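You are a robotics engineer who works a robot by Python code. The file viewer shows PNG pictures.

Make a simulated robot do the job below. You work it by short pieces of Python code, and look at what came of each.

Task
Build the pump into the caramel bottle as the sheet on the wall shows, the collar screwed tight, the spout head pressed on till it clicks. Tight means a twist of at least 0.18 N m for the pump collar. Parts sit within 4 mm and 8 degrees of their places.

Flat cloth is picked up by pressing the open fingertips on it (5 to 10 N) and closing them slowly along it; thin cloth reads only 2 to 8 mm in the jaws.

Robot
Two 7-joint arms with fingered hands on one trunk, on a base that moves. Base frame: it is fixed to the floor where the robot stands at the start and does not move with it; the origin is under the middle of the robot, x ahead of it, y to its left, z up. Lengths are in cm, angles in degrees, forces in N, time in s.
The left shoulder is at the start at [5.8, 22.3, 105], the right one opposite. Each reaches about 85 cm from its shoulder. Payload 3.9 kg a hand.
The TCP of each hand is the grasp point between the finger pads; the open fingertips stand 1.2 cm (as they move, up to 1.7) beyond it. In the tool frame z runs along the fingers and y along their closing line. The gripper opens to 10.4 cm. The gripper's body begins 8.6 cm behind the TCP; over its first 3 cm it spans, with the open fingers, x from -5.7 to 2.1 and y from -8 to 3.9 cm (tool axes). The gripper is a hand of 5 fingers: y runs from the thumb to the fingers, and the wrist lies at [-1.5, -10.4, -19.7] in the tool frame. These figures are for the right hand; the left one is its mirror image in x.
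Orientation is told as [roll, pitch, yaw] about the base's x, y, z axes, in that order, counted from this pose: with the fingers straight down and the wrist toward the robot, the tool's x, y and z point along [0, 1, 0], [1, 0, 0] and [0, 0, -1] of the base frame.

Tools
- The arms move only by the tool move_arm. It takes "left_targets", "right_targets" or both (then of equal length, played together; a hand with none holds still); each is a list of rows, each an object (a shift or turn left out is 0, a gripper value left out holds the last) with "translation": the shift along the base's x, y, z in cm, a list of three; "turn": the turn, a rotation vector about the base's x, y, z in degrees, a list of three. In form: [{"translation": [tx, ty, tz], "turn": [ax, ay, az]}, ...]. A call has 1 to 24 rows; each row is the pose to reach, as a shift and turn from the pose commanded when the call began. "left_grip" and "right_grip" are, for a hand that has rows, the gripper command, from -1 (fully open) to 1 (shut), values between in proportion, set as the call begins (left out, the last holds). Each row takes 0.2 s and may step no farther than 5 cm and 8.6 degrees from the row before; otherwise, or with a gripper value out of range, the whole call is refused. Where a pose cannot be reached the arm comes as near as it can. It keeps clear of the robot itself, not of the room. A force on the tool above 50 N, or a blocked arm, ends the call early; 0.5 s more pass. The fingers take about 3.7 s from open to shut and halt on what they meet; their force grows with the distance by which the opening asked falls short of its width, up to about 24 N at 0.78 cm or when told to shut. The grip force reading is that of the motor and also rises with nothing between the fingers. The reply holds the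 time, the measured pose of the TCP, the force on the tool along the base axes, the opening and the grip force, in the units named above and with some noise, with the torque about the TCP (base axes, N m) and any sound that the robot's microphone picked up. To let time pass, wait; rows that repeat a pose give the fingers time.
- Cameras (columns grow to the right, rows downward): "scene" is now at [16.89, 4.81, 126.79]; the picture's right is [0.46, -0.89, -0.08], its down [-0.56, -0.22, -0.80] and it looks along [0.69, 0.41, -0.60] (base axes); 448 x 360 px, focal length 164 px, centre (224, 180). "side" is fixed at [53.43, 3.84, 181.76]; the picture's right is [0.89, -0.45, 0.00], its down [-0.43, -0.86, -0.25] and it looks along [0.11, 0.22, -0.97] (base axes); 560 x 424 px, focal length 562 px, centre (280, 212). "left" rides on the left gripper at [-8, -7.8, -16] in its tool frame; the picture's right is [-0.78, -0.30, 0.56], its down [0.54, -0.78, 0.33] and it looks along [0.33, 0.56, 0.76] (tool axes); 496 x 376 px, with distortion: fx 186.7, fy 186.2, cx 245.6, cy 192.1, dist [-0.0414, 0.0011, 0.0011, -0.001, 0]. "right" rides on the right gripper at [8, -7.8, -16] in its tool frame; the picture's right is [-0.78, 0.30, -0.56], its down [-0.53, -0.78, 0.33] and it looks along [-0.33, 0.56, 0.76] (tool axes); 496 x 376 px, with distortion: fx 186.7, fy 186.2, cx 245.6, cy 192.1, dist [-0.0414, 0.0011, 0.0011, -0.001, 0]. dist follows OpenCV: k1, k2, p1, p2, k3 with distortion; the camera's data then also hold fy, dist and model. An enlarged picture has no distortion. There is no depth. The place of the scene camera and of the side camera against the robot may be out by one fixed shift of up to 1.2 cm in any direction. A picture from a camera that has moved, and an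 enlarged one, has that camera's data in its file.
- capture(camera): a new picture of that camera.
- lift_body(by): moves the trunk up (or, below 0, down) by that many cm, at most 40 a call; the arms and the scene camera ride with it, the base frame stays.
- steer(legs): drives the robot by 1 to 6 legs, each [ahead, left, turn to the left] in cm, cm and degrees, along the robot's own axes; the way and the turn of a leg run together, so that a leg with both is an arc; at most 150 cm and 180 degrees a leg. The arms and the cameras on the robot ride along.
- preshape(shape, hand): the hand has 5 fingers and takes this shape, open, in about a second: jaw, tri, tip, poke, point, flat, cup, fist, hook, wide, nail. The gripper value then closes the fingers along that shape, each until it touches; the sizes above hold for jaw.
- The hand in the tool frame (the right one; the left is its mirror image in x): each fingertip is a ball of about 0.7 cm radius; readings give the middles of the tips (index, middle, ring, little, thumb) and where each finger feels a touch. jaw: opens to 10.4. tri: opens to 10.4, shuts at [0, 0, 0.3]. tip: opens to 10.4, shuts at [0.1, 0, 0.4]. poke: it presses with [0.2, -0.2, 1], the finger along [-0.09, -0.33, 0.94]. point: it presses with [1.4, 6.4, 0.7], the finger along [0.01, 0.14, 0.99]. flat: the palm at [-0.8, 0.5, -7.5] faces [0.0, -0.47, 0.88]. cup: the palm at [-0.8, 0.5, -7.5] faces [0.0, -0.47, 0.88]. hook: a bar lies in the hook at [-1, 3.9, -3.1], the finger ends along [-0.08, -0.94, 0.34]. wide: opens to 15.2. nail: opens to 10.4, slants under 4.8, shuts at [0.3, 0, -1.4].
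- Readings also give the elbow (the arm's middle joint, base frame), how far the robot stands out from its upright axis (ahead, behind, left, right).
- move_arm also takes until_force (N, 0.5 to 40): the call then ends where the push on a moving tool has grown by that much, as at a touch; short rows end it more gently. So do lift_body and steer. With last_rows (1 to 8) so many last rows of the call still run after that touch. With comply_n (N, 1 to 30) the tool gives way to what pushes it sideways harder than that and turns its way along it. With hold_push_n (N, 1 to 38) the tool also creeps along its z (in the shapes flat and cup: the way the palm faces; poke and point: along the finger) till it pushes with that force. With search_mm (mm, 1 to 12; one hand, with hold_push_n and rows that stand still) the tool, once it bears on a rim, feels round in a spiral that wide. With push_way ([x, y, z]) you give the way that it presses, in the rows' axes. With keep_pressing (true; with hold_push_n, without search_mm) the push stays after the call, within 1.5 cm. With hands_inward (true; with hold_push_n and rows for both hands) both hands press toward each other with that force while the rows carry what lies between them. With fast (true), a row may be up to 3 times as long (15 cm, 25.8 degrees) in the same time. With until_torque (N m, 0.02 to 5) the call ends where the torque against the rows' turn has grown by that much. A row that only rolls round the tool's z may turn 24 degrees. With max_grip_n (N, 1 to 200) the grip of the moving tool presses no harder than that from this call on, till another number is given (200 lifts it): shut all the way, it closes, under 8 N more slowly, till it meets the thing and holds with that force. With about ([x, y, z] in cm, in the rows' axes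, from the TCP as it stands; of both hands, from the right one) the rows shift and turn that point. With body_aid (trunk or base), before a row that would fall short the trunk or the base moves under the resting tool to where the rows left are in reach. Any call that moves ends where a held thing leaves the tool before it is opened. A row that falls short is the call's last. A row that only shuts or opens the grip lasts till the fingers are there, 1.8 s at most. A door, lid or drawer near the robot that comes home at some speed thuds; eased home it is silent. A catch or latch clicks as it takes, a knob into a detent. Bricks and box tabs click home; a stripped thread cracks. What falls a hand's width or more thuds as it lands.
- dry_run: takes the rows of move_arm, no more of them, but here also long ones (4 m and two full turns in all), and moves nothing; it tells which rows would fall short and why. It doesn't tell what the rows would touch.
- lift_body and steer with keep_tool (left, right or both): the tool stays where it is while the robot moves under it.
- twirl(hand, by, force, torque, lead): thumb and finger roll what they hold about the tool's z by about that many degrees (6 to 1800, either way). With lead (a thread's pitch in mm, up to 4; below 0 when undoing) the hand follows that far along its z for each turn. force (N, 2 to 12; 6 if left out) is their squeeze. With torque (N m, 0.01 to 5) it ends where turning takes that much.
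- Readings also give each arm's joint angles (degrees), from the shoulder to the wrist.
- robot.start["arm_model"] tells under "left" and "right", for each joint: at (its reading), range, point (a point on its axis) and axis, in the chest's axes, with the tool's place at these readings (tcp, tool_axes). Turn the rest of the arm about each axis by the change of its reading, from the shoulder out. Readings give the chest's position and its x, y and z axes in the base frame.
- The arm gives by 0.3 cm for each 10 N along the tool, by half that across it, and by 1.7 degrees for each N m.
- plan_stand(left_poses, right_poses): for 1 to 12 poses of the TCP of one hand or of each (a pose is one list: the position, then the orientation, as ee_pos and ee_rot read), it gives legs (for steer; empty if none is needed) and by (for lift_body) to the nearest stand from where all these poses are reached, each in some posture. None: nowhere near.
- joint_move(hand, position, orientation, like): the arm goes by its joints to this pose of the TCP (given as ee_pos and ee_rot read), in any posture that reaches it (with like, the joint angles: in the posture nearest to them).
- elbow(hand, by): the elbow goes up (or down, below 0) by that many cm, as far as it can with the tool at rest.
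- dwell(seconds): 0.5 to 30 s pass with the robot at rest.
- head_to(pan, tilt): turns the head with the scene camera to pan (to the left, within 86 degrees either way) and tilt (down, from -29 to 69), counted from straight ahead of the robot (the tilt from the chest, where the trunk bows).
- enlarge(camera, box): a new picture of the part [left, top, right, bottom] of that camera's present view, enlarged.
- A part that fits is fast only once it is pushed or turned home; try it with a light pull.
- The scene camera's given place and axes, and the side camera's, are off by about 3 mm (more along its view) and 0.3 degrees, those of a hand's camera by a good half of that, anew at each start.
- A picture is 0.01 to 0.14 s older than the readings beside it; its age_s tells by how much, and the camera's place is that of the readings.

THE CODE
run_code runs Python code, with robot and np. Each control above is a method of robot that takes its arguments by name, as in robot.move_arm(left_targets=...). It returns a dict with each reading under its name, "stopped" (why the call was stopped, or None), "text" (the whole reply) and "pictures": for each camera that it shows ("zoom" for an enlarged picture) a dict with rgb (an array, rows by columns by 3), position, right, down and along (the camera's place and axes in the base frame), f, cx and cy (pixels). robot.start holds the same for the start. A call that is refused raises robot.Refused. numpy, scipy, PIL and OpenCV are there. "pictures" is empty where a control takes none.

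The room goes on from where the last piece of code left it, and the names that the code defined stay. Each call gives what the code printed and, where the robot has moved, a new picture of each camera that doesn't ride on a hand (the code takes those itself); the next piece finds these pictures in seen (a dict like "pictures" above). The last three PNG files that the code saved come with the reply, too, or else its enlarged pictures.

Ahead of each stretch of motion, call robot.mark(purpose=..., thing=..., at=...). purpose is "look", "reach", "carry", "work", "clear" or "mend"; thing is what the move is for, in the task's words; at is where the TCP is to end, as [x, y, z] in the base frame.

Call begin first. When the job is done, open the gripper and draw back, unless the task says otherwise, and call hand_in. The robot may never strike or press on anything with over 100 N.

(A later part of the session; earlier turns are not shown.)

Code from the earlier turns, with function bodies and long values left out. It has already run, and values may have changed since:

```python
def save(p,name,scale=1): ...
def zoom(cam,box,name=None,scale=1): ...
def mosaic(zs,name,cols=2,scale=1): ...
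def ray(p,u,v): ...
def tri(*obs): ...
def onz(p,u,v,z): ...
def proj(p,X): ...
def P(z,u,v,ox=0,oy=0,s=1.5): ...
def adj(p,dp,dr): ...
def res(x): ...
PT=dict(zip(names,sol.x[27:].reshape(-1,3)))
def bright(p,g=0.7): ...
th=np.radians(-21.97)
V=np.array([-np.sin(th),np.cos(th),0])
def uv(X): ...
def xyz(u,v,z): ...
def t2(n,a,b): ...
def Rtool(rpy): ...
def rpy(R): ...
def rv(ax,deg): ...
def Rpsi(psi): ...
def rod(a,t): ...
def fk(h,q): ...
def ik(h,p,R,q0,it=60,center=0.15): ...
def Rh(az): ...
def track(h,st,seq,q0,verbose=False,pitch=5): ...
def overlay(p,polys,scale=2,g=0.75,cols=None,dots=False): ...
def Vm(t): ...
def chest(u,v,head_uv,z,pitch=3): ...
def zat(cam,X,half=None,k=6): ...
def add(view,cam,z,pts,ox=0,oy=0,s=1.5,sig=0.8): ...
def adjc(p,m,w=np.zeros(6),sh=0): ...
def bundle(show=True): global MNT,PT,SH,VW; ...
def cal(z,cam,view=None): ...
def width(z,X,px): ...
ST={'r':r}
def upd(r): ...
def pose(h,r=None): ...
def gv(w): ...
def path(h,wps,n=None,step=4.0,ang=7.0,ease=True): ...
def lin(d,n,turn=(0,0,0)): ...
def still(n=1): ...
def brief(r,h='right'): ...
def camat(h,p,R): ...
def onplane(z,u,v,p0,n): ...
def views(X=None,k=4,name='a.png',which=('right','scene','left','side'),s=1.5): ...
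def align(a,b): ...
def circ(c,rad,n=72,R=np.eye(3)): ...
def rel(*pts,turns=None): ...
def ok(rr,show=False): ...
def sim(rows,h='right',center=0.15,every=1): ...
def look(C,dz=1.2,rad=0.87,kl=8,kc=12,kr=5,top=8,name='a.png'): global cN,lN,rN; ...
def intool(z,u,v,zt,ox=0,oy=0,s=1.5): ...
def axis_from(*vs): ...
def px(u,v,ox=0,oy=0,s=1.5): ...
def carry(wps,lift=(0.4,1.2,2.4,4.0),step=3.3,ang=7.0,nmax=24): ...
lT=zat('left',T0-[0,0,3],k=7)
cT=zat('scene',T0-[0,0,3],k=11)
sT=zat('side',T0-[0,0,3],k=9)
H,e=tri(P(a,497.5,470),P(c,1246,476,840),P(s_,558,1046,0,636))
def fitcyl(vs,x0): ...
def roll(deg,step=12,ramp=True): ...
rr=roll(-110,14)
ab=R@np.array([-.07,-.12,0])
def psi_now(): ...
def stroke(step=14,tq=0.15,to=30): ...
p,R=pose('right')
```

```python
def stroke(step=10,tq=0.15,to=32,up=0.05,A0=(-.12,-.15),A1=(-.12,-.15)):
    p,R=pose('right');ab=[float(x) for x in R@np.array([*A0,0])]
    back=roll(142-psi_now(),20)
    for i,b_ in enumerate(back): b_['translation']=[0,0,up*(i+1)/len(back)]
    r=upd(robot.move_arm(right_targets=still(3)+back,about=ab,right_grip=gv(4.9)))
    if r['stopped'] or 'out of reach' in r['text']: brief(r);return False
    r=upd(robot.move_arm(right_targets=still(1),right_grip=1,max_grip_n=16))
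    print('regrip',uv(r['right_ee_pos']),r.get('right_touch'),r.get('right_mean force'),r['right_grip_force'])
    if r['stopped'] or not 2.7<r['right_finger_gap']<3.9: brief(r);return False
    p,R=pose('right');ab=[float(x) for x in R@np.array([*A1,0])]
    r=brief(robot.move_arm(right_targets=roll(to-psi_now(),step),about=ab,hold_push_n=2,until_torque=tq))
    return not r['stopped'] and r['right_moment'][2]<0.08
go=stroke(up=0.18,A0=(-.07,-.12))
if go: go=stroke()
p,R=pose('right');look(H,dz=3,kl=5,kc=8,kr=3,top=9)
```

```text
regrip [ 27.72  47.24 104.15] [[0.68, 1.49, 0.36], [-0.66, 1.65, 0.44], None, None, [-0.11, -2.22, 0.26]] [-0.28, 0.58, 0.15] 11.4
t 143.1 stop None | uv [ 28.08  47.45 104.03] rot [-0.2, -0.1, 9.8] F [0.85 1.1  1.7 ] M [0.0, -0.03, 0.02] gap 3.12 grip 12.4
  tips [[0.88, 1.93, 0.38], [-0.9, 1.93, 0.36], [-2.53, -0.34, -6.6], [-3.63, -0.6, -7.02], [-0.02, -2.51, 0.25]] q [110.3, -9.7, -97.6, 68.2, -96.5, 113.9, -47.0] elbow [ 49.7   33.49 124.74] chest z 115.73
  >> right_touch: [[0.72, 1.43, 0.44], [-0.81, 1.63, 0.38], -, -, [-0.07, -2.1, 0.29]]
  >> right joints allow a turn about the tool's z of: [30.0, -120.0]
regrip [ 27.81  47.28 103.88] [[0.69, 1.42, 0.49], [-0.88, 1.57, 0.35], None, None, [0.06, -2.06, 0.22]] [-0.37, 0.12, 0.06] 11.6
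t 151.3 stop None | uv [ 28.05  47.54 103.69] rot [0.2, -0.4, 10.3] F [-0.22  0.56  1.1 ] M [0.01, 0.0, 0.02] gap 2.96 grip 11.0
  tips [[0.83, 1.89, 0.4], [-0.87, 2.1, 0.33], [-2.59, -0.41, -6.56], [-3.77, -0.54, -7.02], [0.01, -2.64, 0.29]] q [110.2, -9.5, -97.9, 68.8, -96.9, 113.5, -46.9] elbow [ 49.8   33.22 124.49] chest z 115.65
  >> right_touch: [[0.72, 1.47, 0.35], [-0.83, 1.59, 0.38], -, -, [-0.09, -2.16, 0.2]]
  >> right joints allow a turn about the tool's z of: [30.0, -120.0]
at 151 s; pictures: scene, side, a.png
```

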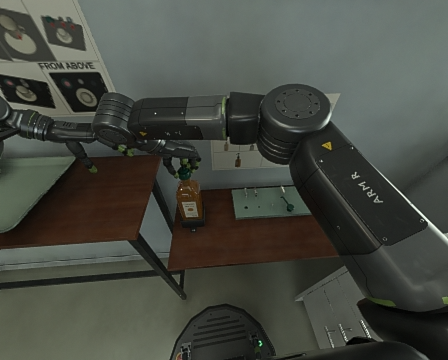

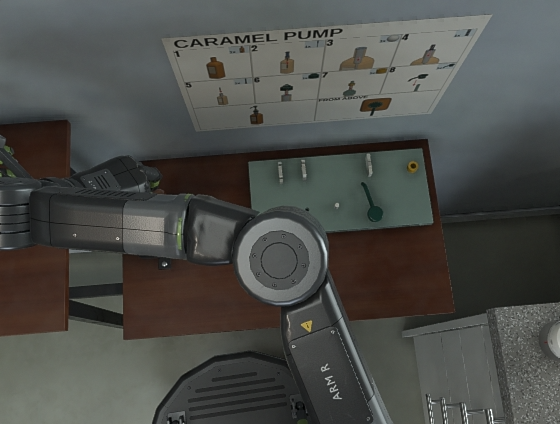

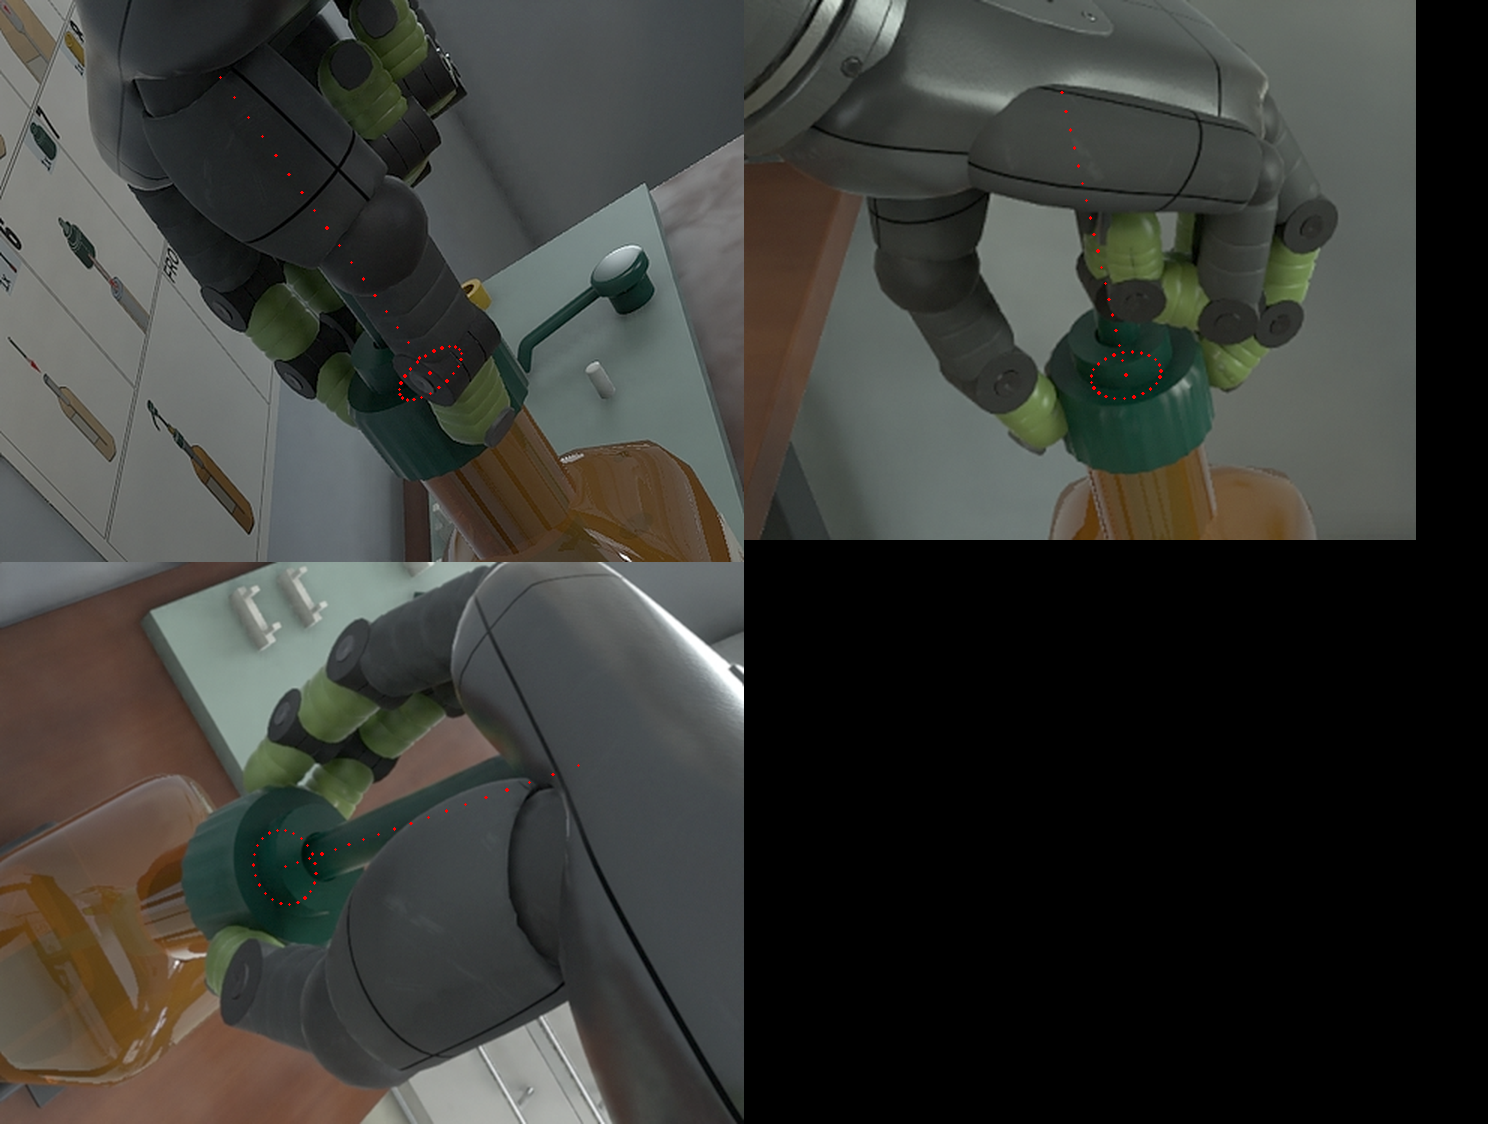

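```python
go=stroke(up=0.2,step=9)
p,R=pose('right');look(H,dz=3,kl=5,kc=8,kr=3,top=9)
```

```text
regrip [ 27.7   47.23 103.9 ] [[0.55, 1.49, 0.43], [-0.7, 1.7, 0.48], None, None, [0.02, -2.12, 0.27]] [0.01, -0.13, 0.23] 15.9
t 159.7 stop None | uv [ 28.07  47.41 103.75] rot [0.1, 0.0, 9.9] F [0.95 0.06 0.7 ] M [0.04, -0.05, 0.02] gap 2.92 grip 16.0
  tips [[0.88, 1.83, 0.38], [-0.91, 2.16, 0.43], [-2.46, -0.38, -6.5], [-3.67, -0.66, -6.99], [-0.02, -2.61, 0.32]] q [110.3, -9.5, -97.9, 68.6, -96.4, 113.3, -46.7] elbow [ 49.61  33.37 124.86] chest z 115.73
  >> right_touch: [[0.59, 1.6, 0.37], [-0.73, 1.7, 0.42], -, -, [0.1, -2.02, 0.19]]
  >> right joints allow a turn about the tool's z of: [30.0, -120.0]
at 160 s; pictures: scene, side, a.png
```

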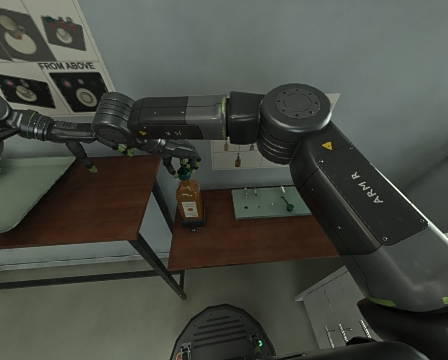

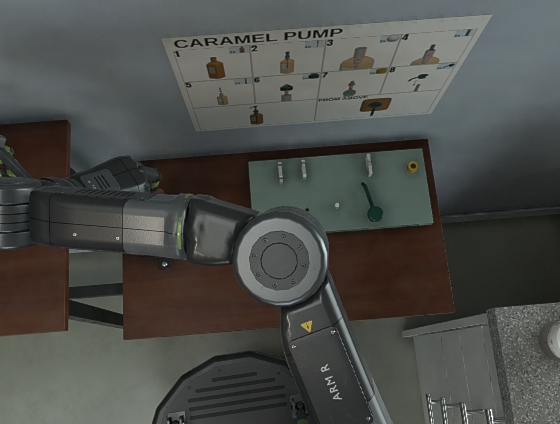

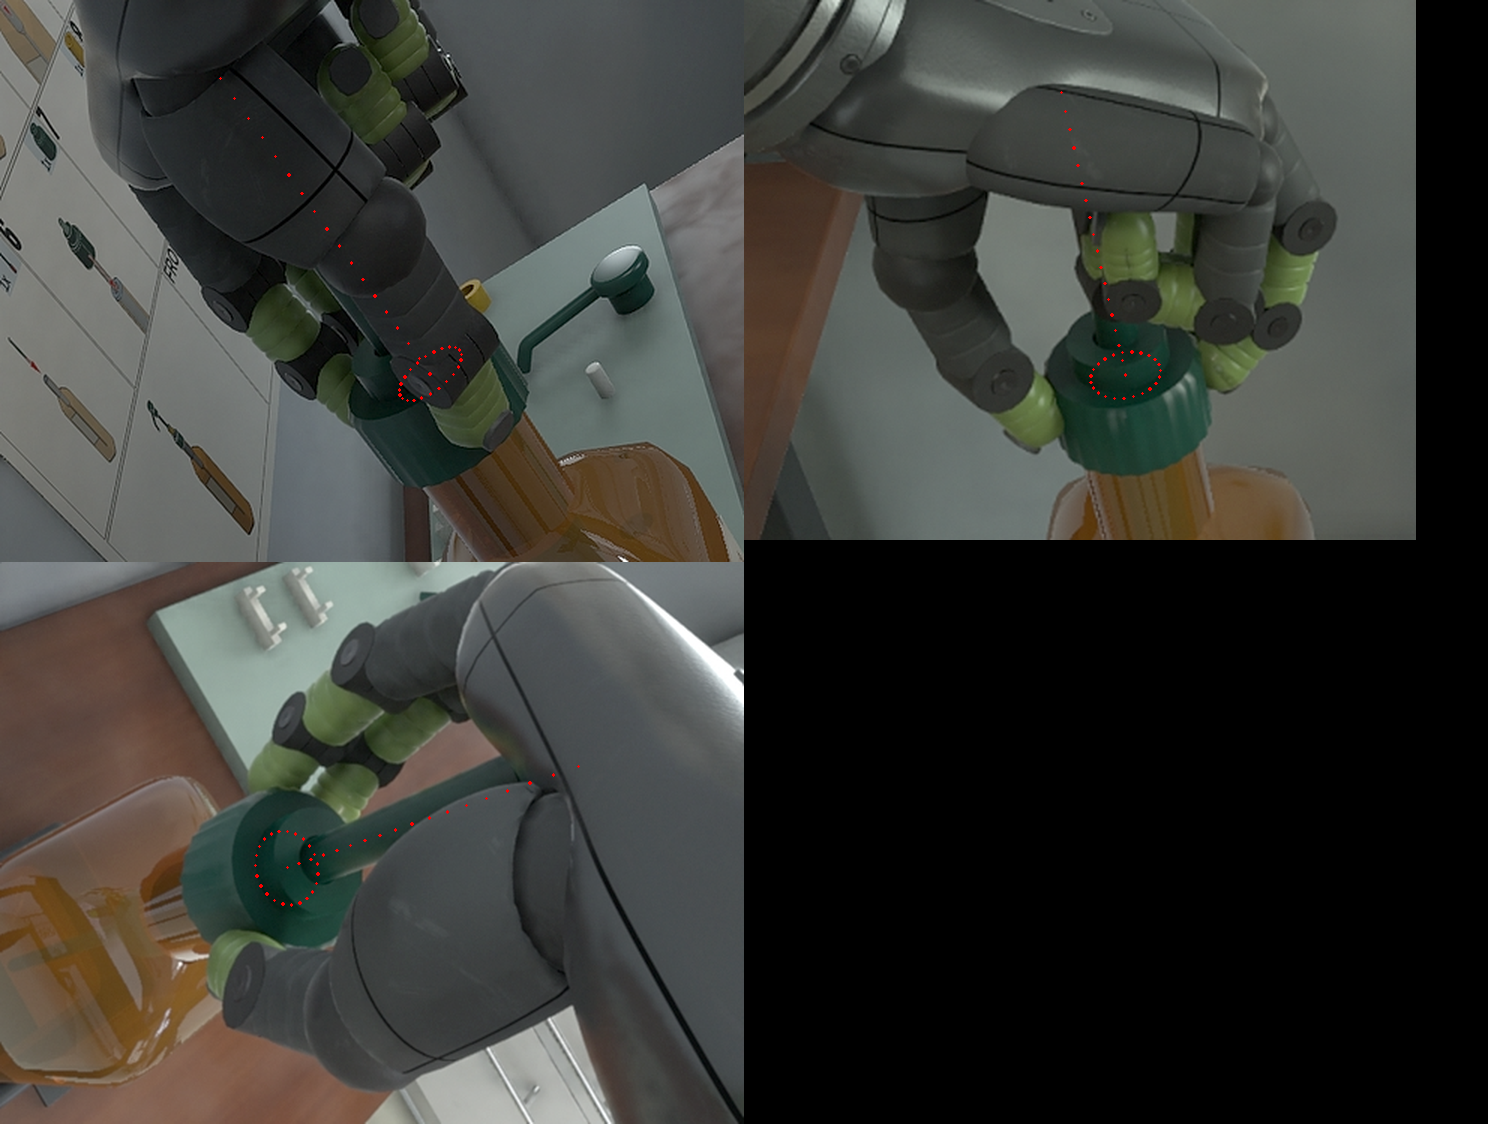

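```python
go=stroke(up=0.08,step=8)
p,R=pose('right');look(H,dz=3,kl=5,kc=8,kr=3,top=9)
```

```text
regrip [ 27.84  47.33 103.84] [[0.8, 1.49, 0.4], [-0.76, 1.6, 0.4], None, None, [-0.14, -2.14, 0.35]] [-0.26, 0.36, 0.19] 11.3
t 167.8 stop stopped in row 13 (right hand): the torque grew by the amount asked; the commanded pose is now the measured one | uv [ 28.08  47.67 103.75] rot [0.1, -0.2, 35.6] F [-1.75  1.67  1.  ] M [-0.05, 0.05, 0.16] gap 2.88 grip 16.1
  tips [[1.01, 1.87, 0.42], [-0.94, 2.13, 0.47], [-2.53, -0.41, -6.51], [-3.82, -0.53, -6.99], [-0.11, -2.58, 0.33]] q [111.9, -1.8, -97.7, 83.5, -103.1, 102.1, -62.8] elbow [ 54.06  33.97 125.98] chest z 115.83
  >> right_touch: [[0.78, 1.41, 0.41], [-0.93, 1.58, 0.47], -, -, [-0.24, -2.07, 0.32]]
  >> right joints allow a turn about the tool's z of: [50.0, -100.0]
  >> stopped in row 13 (right hand): the torque grew by the amount asked; the commanded pose is now the measured one
at 168 s; pictures: scene, side, a.png
```

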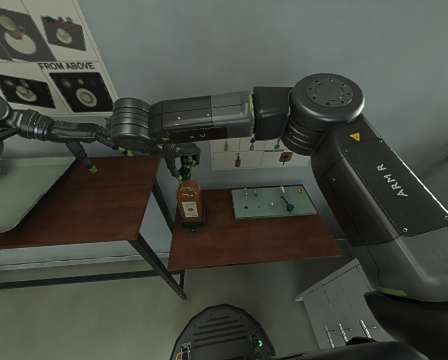

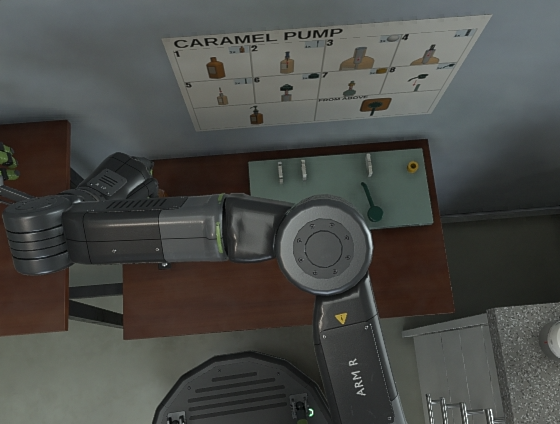

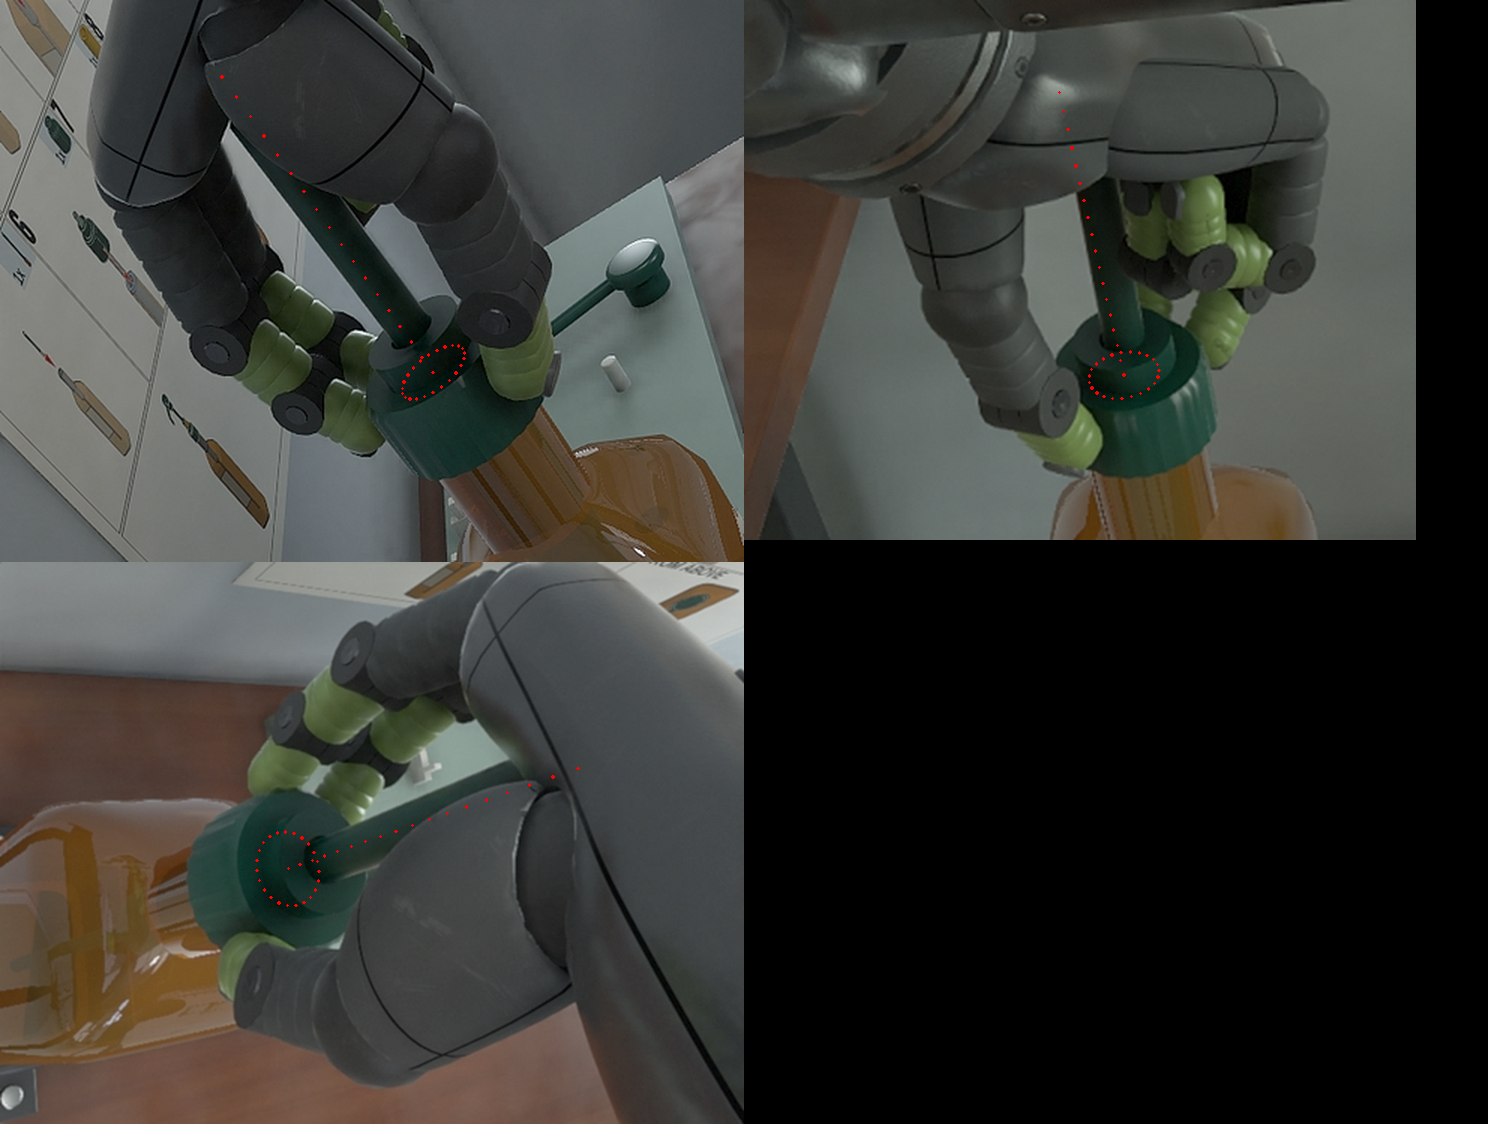

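```python
ab=[float(x) for x in R@np.array([-.1,-.2,0])]
r=brief(robot.move_arm(right_targets=roll(-24,2,False),about=ab,until_torque=0.11,right_grip=1,max_grip_n=20))
```

```text
t 169.1 stop stopped in row 4 (right hand): the torque grew by the amount asked; the commanded pose is now the measured one | uv [ 27.84  47.5  103.75] rot [0.0, -0.4, 31.4] F [-1.51  1.33  1.  ] M [0.0, 0.03, 0.28] gap 2.6 grip 20.1
  tips [[1.01, 1.87, 0.42], [-0.77, 2.06, 0.4], [-2.53, -0.41, -6.51], [-3.82, -0.53, -6.99], [-0.11, -2.58, 0.33]] q [111.8, -3.4, -97.8, 81.0, -102.1, 104.1, -60.2] elbow [ 53.04  33.94 125.72] chest z 115.83
  >> right_touch: [[0.73, 1.45, 0.41], [-0.83, 1.56, 0.38], -, -, [-0.09, -2.11, 0.2]]
  >> right joints allow a turn about the tool's z of: [50.0, -100.0]
  >> stopped in row 4 (right hand): the torque grew by the amount asked; the commanded pose is now the measured one
at 169 s; pictures: scene, side
```

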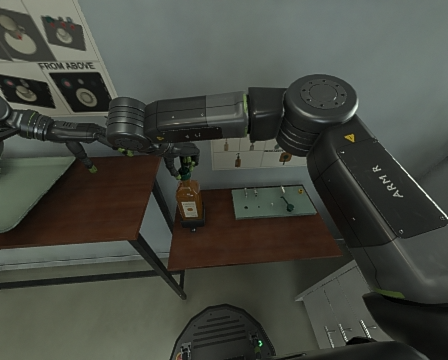

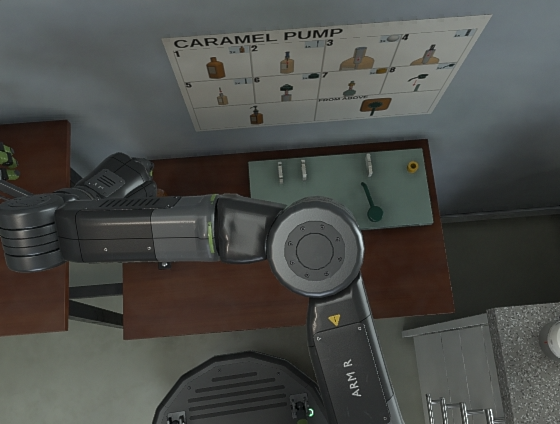

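```python
robot.mark(purpose='clear',thing='pump collar',at=list(pose('right')[0]+[0,0,10]))
r=brief(robot.move_arm(right_targets=still(1),right_grip=gv(4.9)))
G=PT['ring'].copy();RG=Rpsi(60)
rr=carry([(xyz(33,47.5,115),Rpsi(57)),(xyz(58,51,105),RG),(G+[0,0,9]-V*.7,RG),(G+[0,0,2.6],RG)],lift=(0.8,2.8,6,9.3),step=4.2)
print(len(rr),ok(rr),ok(rr+[{'translation':list(np.array(rr[-1]['translation'])-[0,0,3]),'turn':rr[-1]['turn']}]) if len(rr)<24 else '')
sim(rr,center=.02,every=3)
```

```text
t 170.9 stop None | uv [ 27.89  47.51 103.75] rot [0.0, -0.4, 31.1] F [-0.37  0.39  0.5 ] M [-0.03, 0.0, 0.02] gap 4.82 grip 0.1
  tips [[0.94, 3.06, 0.41], [-0.76, 3.3, 0.35], [-2.47, -0.82, -5.49], [-3.57, -0.81, -6.22], [0.01, -3.26, 0.26]] q [111.7, -3.4, -97.9, 80.9, -102.0, 104.3, -60.0] elbow [ 52.9   33.83 125.64] chest z 115.58
  >> right_mean force: [-0.03, 0.37, 0.17]
  >> right joints allow a turn about the tool's z of: [50.0, -100.0]
21 True True
[ 27.9  47.5 104.6] [ 115.   -4. -100.   80.  -99.  102.  -61.] 0.0 13 elb [ 52.  33. 127.] counter 46.5
[ 27.9  47.5 113. ] [ 127.   -5. -102.   73.  -88.  102.  -69.] 0.0 13 elb [ 52.  30. 133.] counter 51.3
[ 38.9  48.  114.2] [ 132.   14. -106.   93.  -88.   95.  -74.] 0.0 20 elb [ 63.  29. 135.] counter 47.8
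[ 50.3  49.6 109.3] [ 131.   33. -113.  106.  -97.   89.  -78.] 0.0 26 elb [ 74.  27. 132.] counter 41.7
[ 61.1  51.7 103.3] [ 125.   50. -117.  110. -109.   82.  -88.] 0.0 30 elb [ 81.  24. 127.] counter 35.0
[71.7 54.2 97. ] [ 115.   63. -117.  103. -118.   72. -100.] 0.0 30 elb [ 86.  21. 121.] counter 29.5
[76.4 55.7 86.8] [ 100.   64. -116.   94. -127.   58. -100.] 0.0 31 elb [ 86.  21. 117.] counter 25.1
[76.3 56.1 83.7] [  94.   62. -114.   91. -130.   56.  -98.] 0.0 33 elb [ 86.  22. 115.] counter 23.5
at 171 s; pictures: scene, side
```

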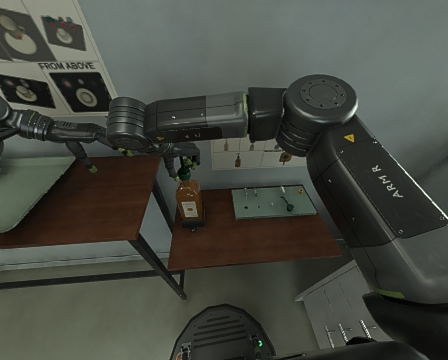

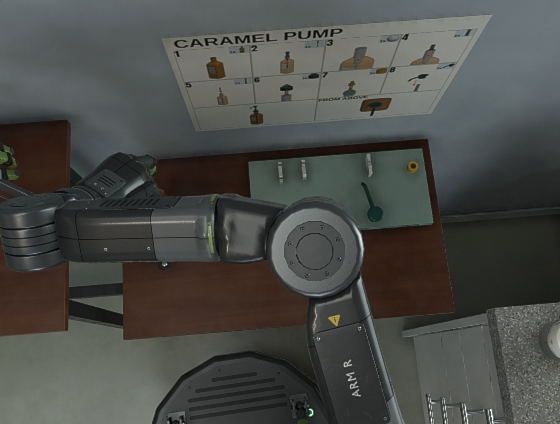

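```python
robot.mark(purpose='reach',thing='ring',at=[*G[:2],80.95])
r=brief(robot.move_arm(right_targets=rr))
p,R=pose('right');zs=views(G,k=4,which=('right','scene'))
def stemviews(name='b.png'):
    global lT,cT,sT
    lT=zat('left',H+[0,0,3],k=6);cT=zat('scene',H+[0,0,3],k=10);sT=zat('side',H+[0,0,2],k=7)
    mosaic([bright(lT),bright(cT),bright(sT,.6)],name,2,1.5)
stemviews()
```

```text
t 176.2 stop None | uv [76.29 56.   83.66] rot [-0.1, 0.3, 37.6] F [ 1.32 -0.87 -0.2 ] M [0.01, -0.01, -0.03] gap 4.82 grip 0.1
  tips [[0.94, 3.06, 0.41], [-0.76, 3.3, 0.35], [-2.58, -0.7, -5.5], [-3.57, -0.81, -6.22], [0.01, -3.26, 0.26]] q [96.5, 61.7, -116.9, 91.9, -129.7, 55.4, -95.9] elbow [ 85.74  22.18 115.72] chest z 115.62
  >> right joints allow a turn about the tool's z of: [110.0, -40.0]
at 176 s; pictures: scene, side, a.png, b.png
```

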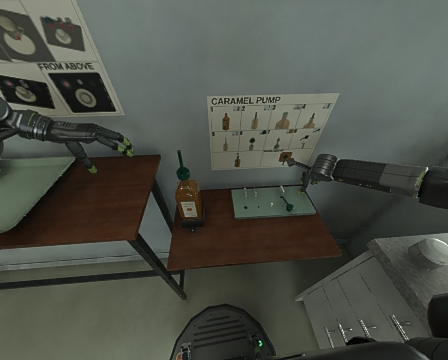

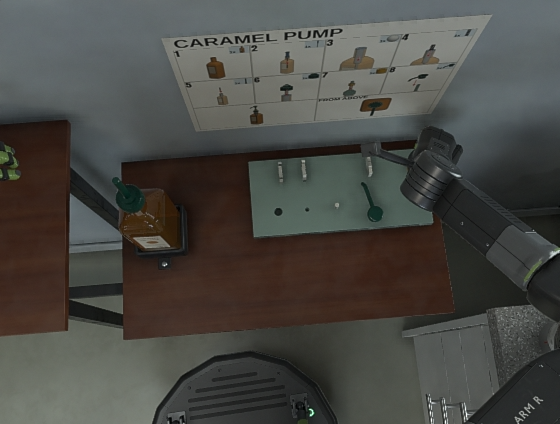

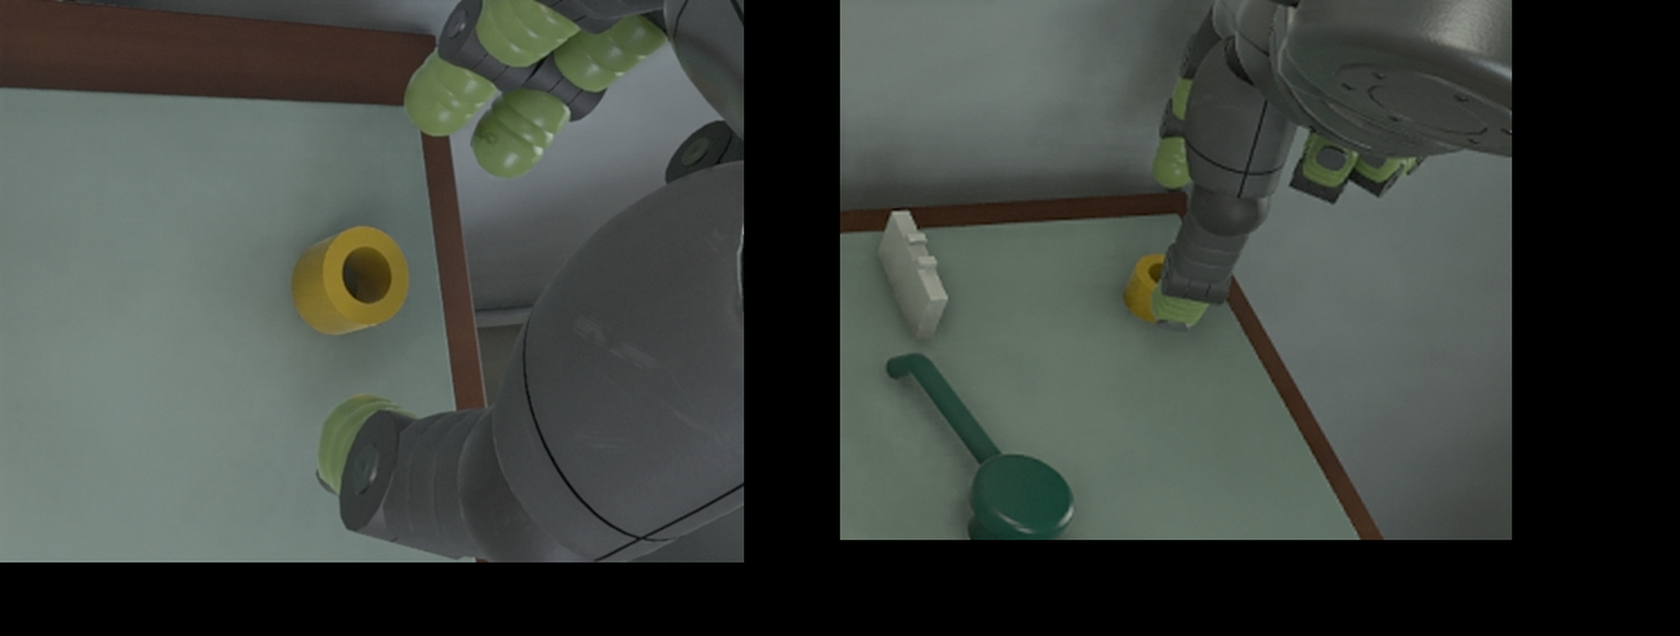

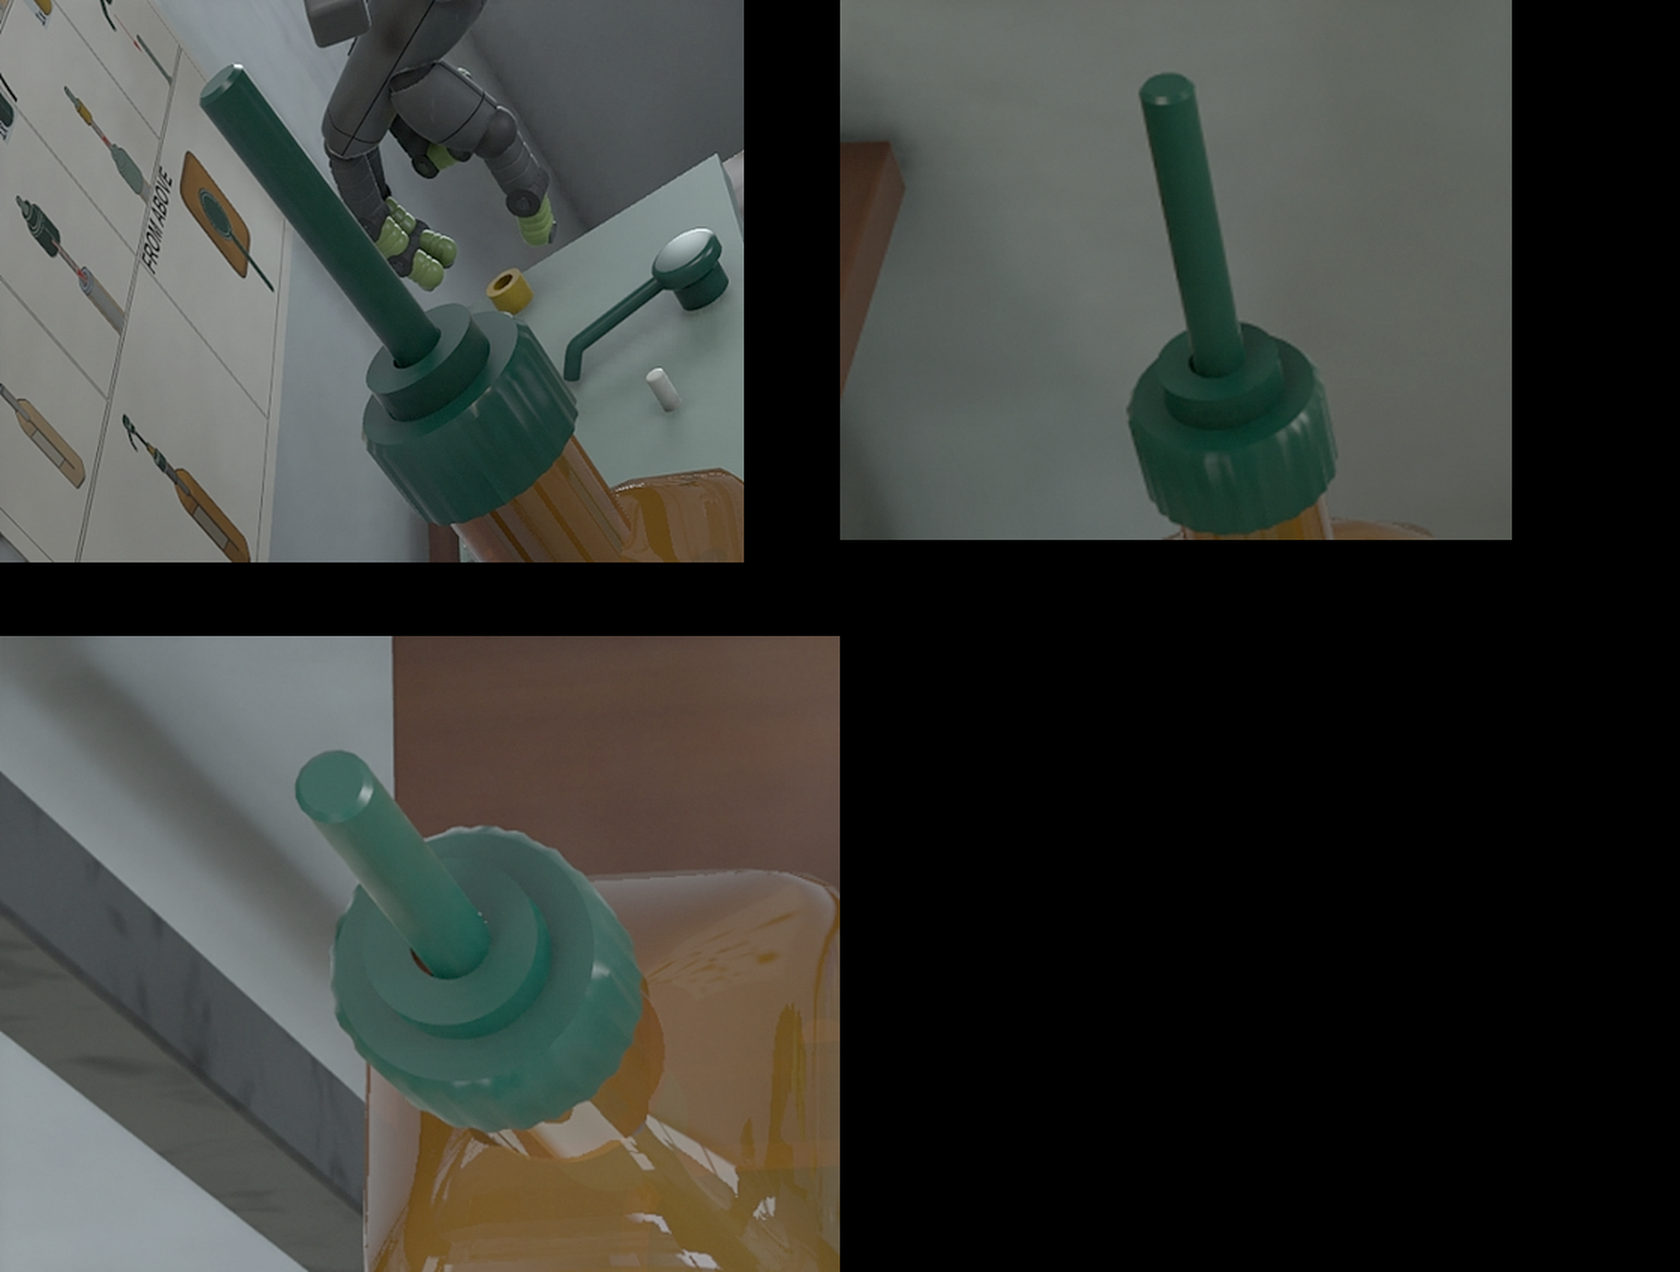

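```python
a=cal(lT,'left',2);c=cal(cT,'scene',1);s_=cal(sT,'side',0)
T0,e=tri(P(a,219,82),P(c,1167,86,840),P(s_,332,783,0,636));print('stem top',uv(T0),e)
K0,e=tri(P(a,418,350),P(c,1218,361,840),P(s_,450,941,0,636));print('boss top',uv(K0),e)
gt=intool(zs['right'],367,275,p[2]-81.05);print(gt,'index',intool(zs['right'],439,101,.4),'middle',intool(zs['right'],506,143,.35))
d=uv(R@np.array([gt[0]-0.03,gt[1]+0.03,0]));print(d);assert np.abs(d).max()<0.5
rr=rel(*[(d[0],d[1],-z) for z in (0.6,1.2,1.8,2.2,2.45,2.62,2.72)])
r=brief(robot.move_arm(right_targets=rr,until_force=2.5,right_grip=gv(3.3)))
p,R=pose('right');zs=views(G,k=4,which=('right','scene'))
```

```text
stem top [ 28.15  47.5  111.25] [0.1  0.07 0.04]
boss top [ 27.94  47.32 104.77] [0.09 0.07 0.02]
[0.16 0.13 2.61] index [1.01 2.97 0.4 ] middle [-0.62  2.98  0.35]
[-0.03  0.21 -0.  ]
t 178.1 stop None | uv [76.22 56.31 80.91] rot [-0.1, 0.3, 37.6] F [ 0.8  -0.11  0.6 ] M [0.0, -0.03, -0.03] gap 3.3 grip 0.1
  tips [[0.83, 2.35, 0.44], [-0.91, 2.43, 0.44], [-2.58, -0.7, -5.5], [-3.74, -0.75, -6.25], [-0.04, -2.45, 0.32]] q [93.0, 59.8, -117.1, 89.1, -131.7, 52.7, -93.6] elbow [ 85.03  22.85 114.66] chest z 115.62
  >> right joints allow a turn about the tool's z of: [110.0, -30.0]
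at 178 s; pictures: scene, side, a.png
```

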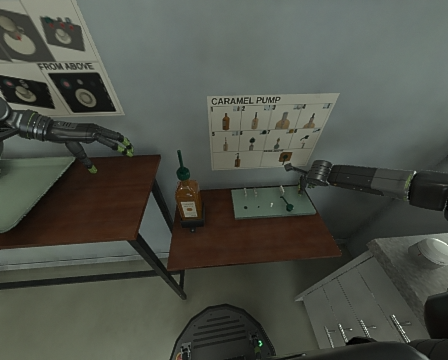

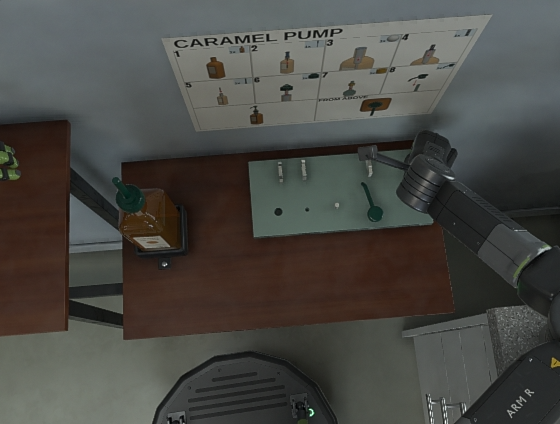

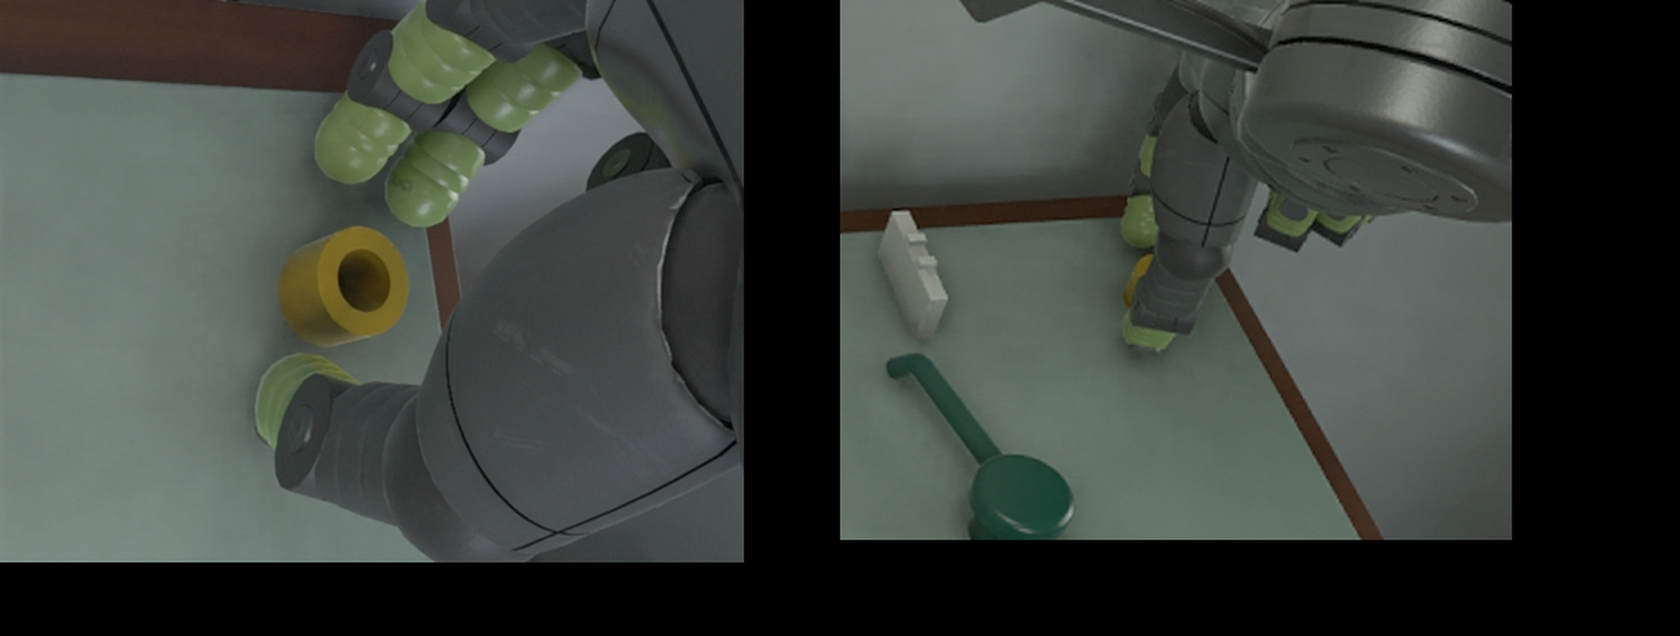

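```python
print(intool(zs['right'],364,280.5,p[2]-81.05))
r=brief(robot.move_arm(right_targets=still(1),right_grip=1,max_grip_n=7))
p,R=pose('right');zs=views(G,k=5,which=('right','left'))
```

```text
[-0.13 -0.12 -0.14]
t 180.1 stop None | uv [76.23 56.3  80.89] rot [-0.1, 0.3, 37.6] F [ 0.43 -0.8   0.6 ] M [0.0, 0.0, 0.01] gap 1.02 grip 4.3
  tips [[0.78, 1.02, 0.45], [-0.79, 1.29, 0.43], [-2.53, -0.75, -5.93], [-3.56, -0.78, -6.47], [0.01, -1.59, 0.25]] q [93.0, 59.9, -117.1, 89.1, -131.8, 52.7, -93.6] elbow [ 85.03  22.85 114.66] chest z 115.62
  >> right_mean force: [-0.16, -0.04, 0.43]
  >> right_touch: [[0.48, 0.54, 0.29], [-0.59, 0.83, 0.4], -, -, [-0.06, -0.91, 0.24]]
  >> right joints allow a turn about the tool's z of: [110.0, -30.0]
at 180 s; pictures: scene, side, a.png
```

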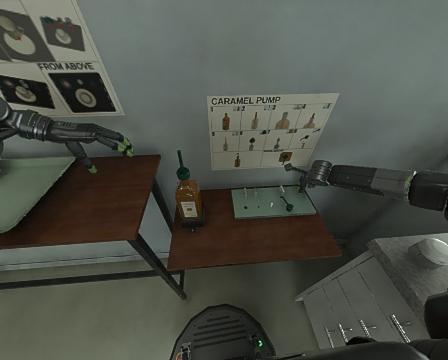

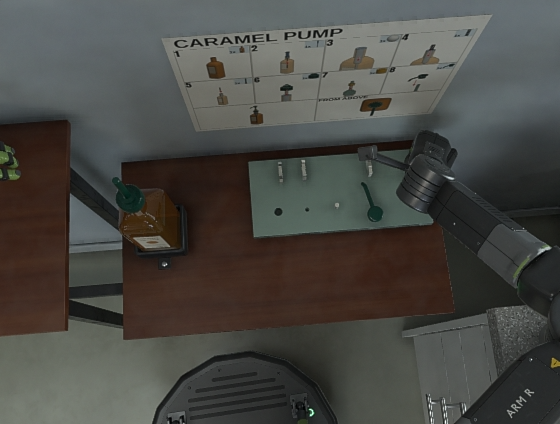

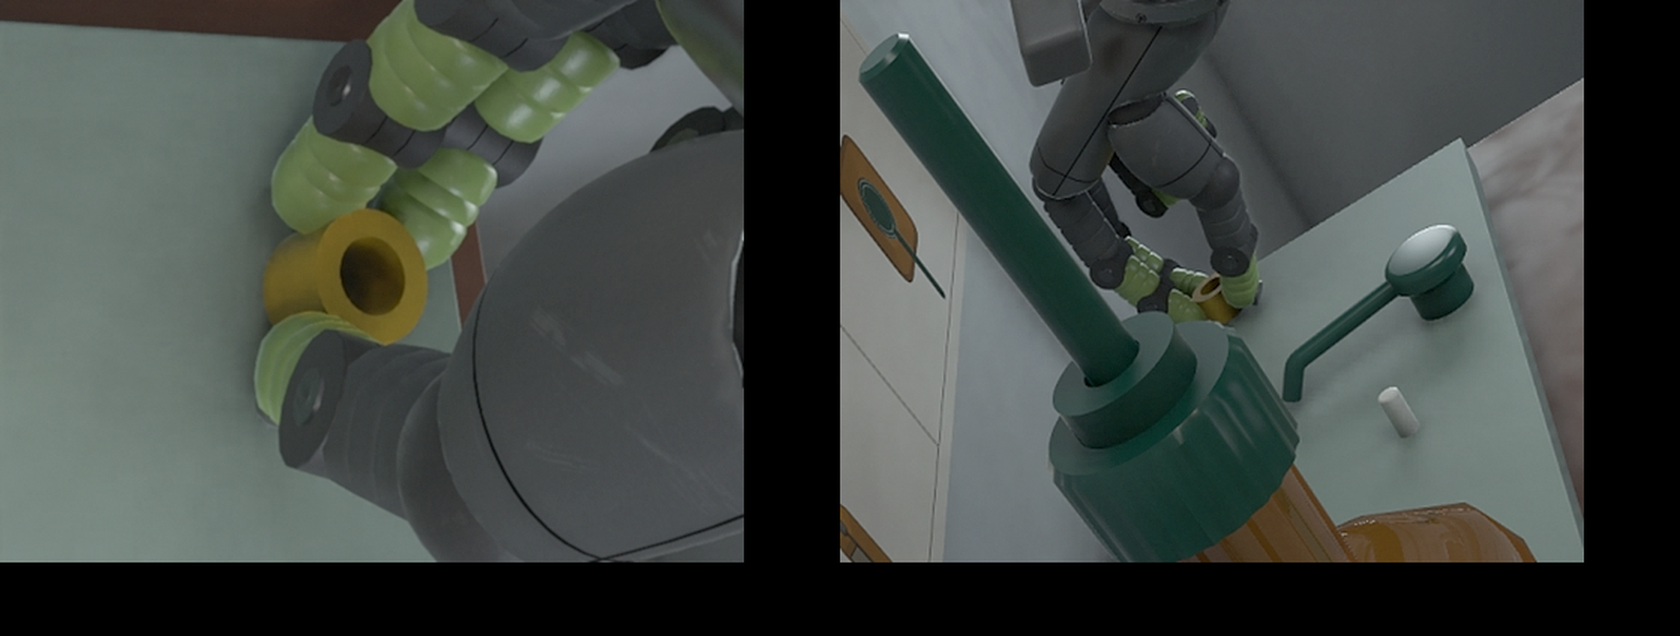

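```python
g0=intool(zs['right'],372.5,276,p[2]-81.05);print(g0)
RN=Rpsi(122);gb=np.array([g0[0],g0[1],1.3])
pN=T0+[0,0,0.9]-RN@gb
robot.mark(purpose='carry',thing='ring',at=[*K0[:2],106.1])
rr=carry([(xyz(72,54,92),Rpsi(66)),(xyz(55,49.5,108),Rpsi(90)),(xyz(36,47.8,115),Rpsi(115)),(pN,RN)],lift=(0.5,1.7,3.8),step=3.6)
print(len(rr));assert ok(rr)
r=brief(robot.move_arm(right_targets=rr))
p,R=pose('right');look(T0,dz=.8,rad=.4,kl=9,kc=14,kr=6,top=3)
```

```text
[-0.19 -0.06 -0.16]
22
t 185.7 stop None | uv [ 28.23  47.55 113.46] rot [0.2, 0.1, 100.0] F [ 0.39 -0.7  -0.7 ] M [-0.04, 0.02, 0.03] gap 0.94 grip 5.1
  tips [[0.99, 0.88, 0.38], [-0.87, 1.28, 0.35], [-2.54, -0.47, -6.38], [-3.66, -0.6, -7.07], [0.01, -1.59, 0.25]] q [120.7, 16.3, -92.9, 91.8, -91.4, 69.3, -128.3] elbow [ 64.25  32.24 130.27] chest z 115.72
  >> right_touch: [[0.58, 0.44, 0.42], [-0.54, 0.79, 0.41], -, -, [-0.12, -0.86, 0.29]]
  >> right joints allow a turn about the tool's z of: [100.0, -30.0]
at 186 s; pictures: scene, side, a.png
```

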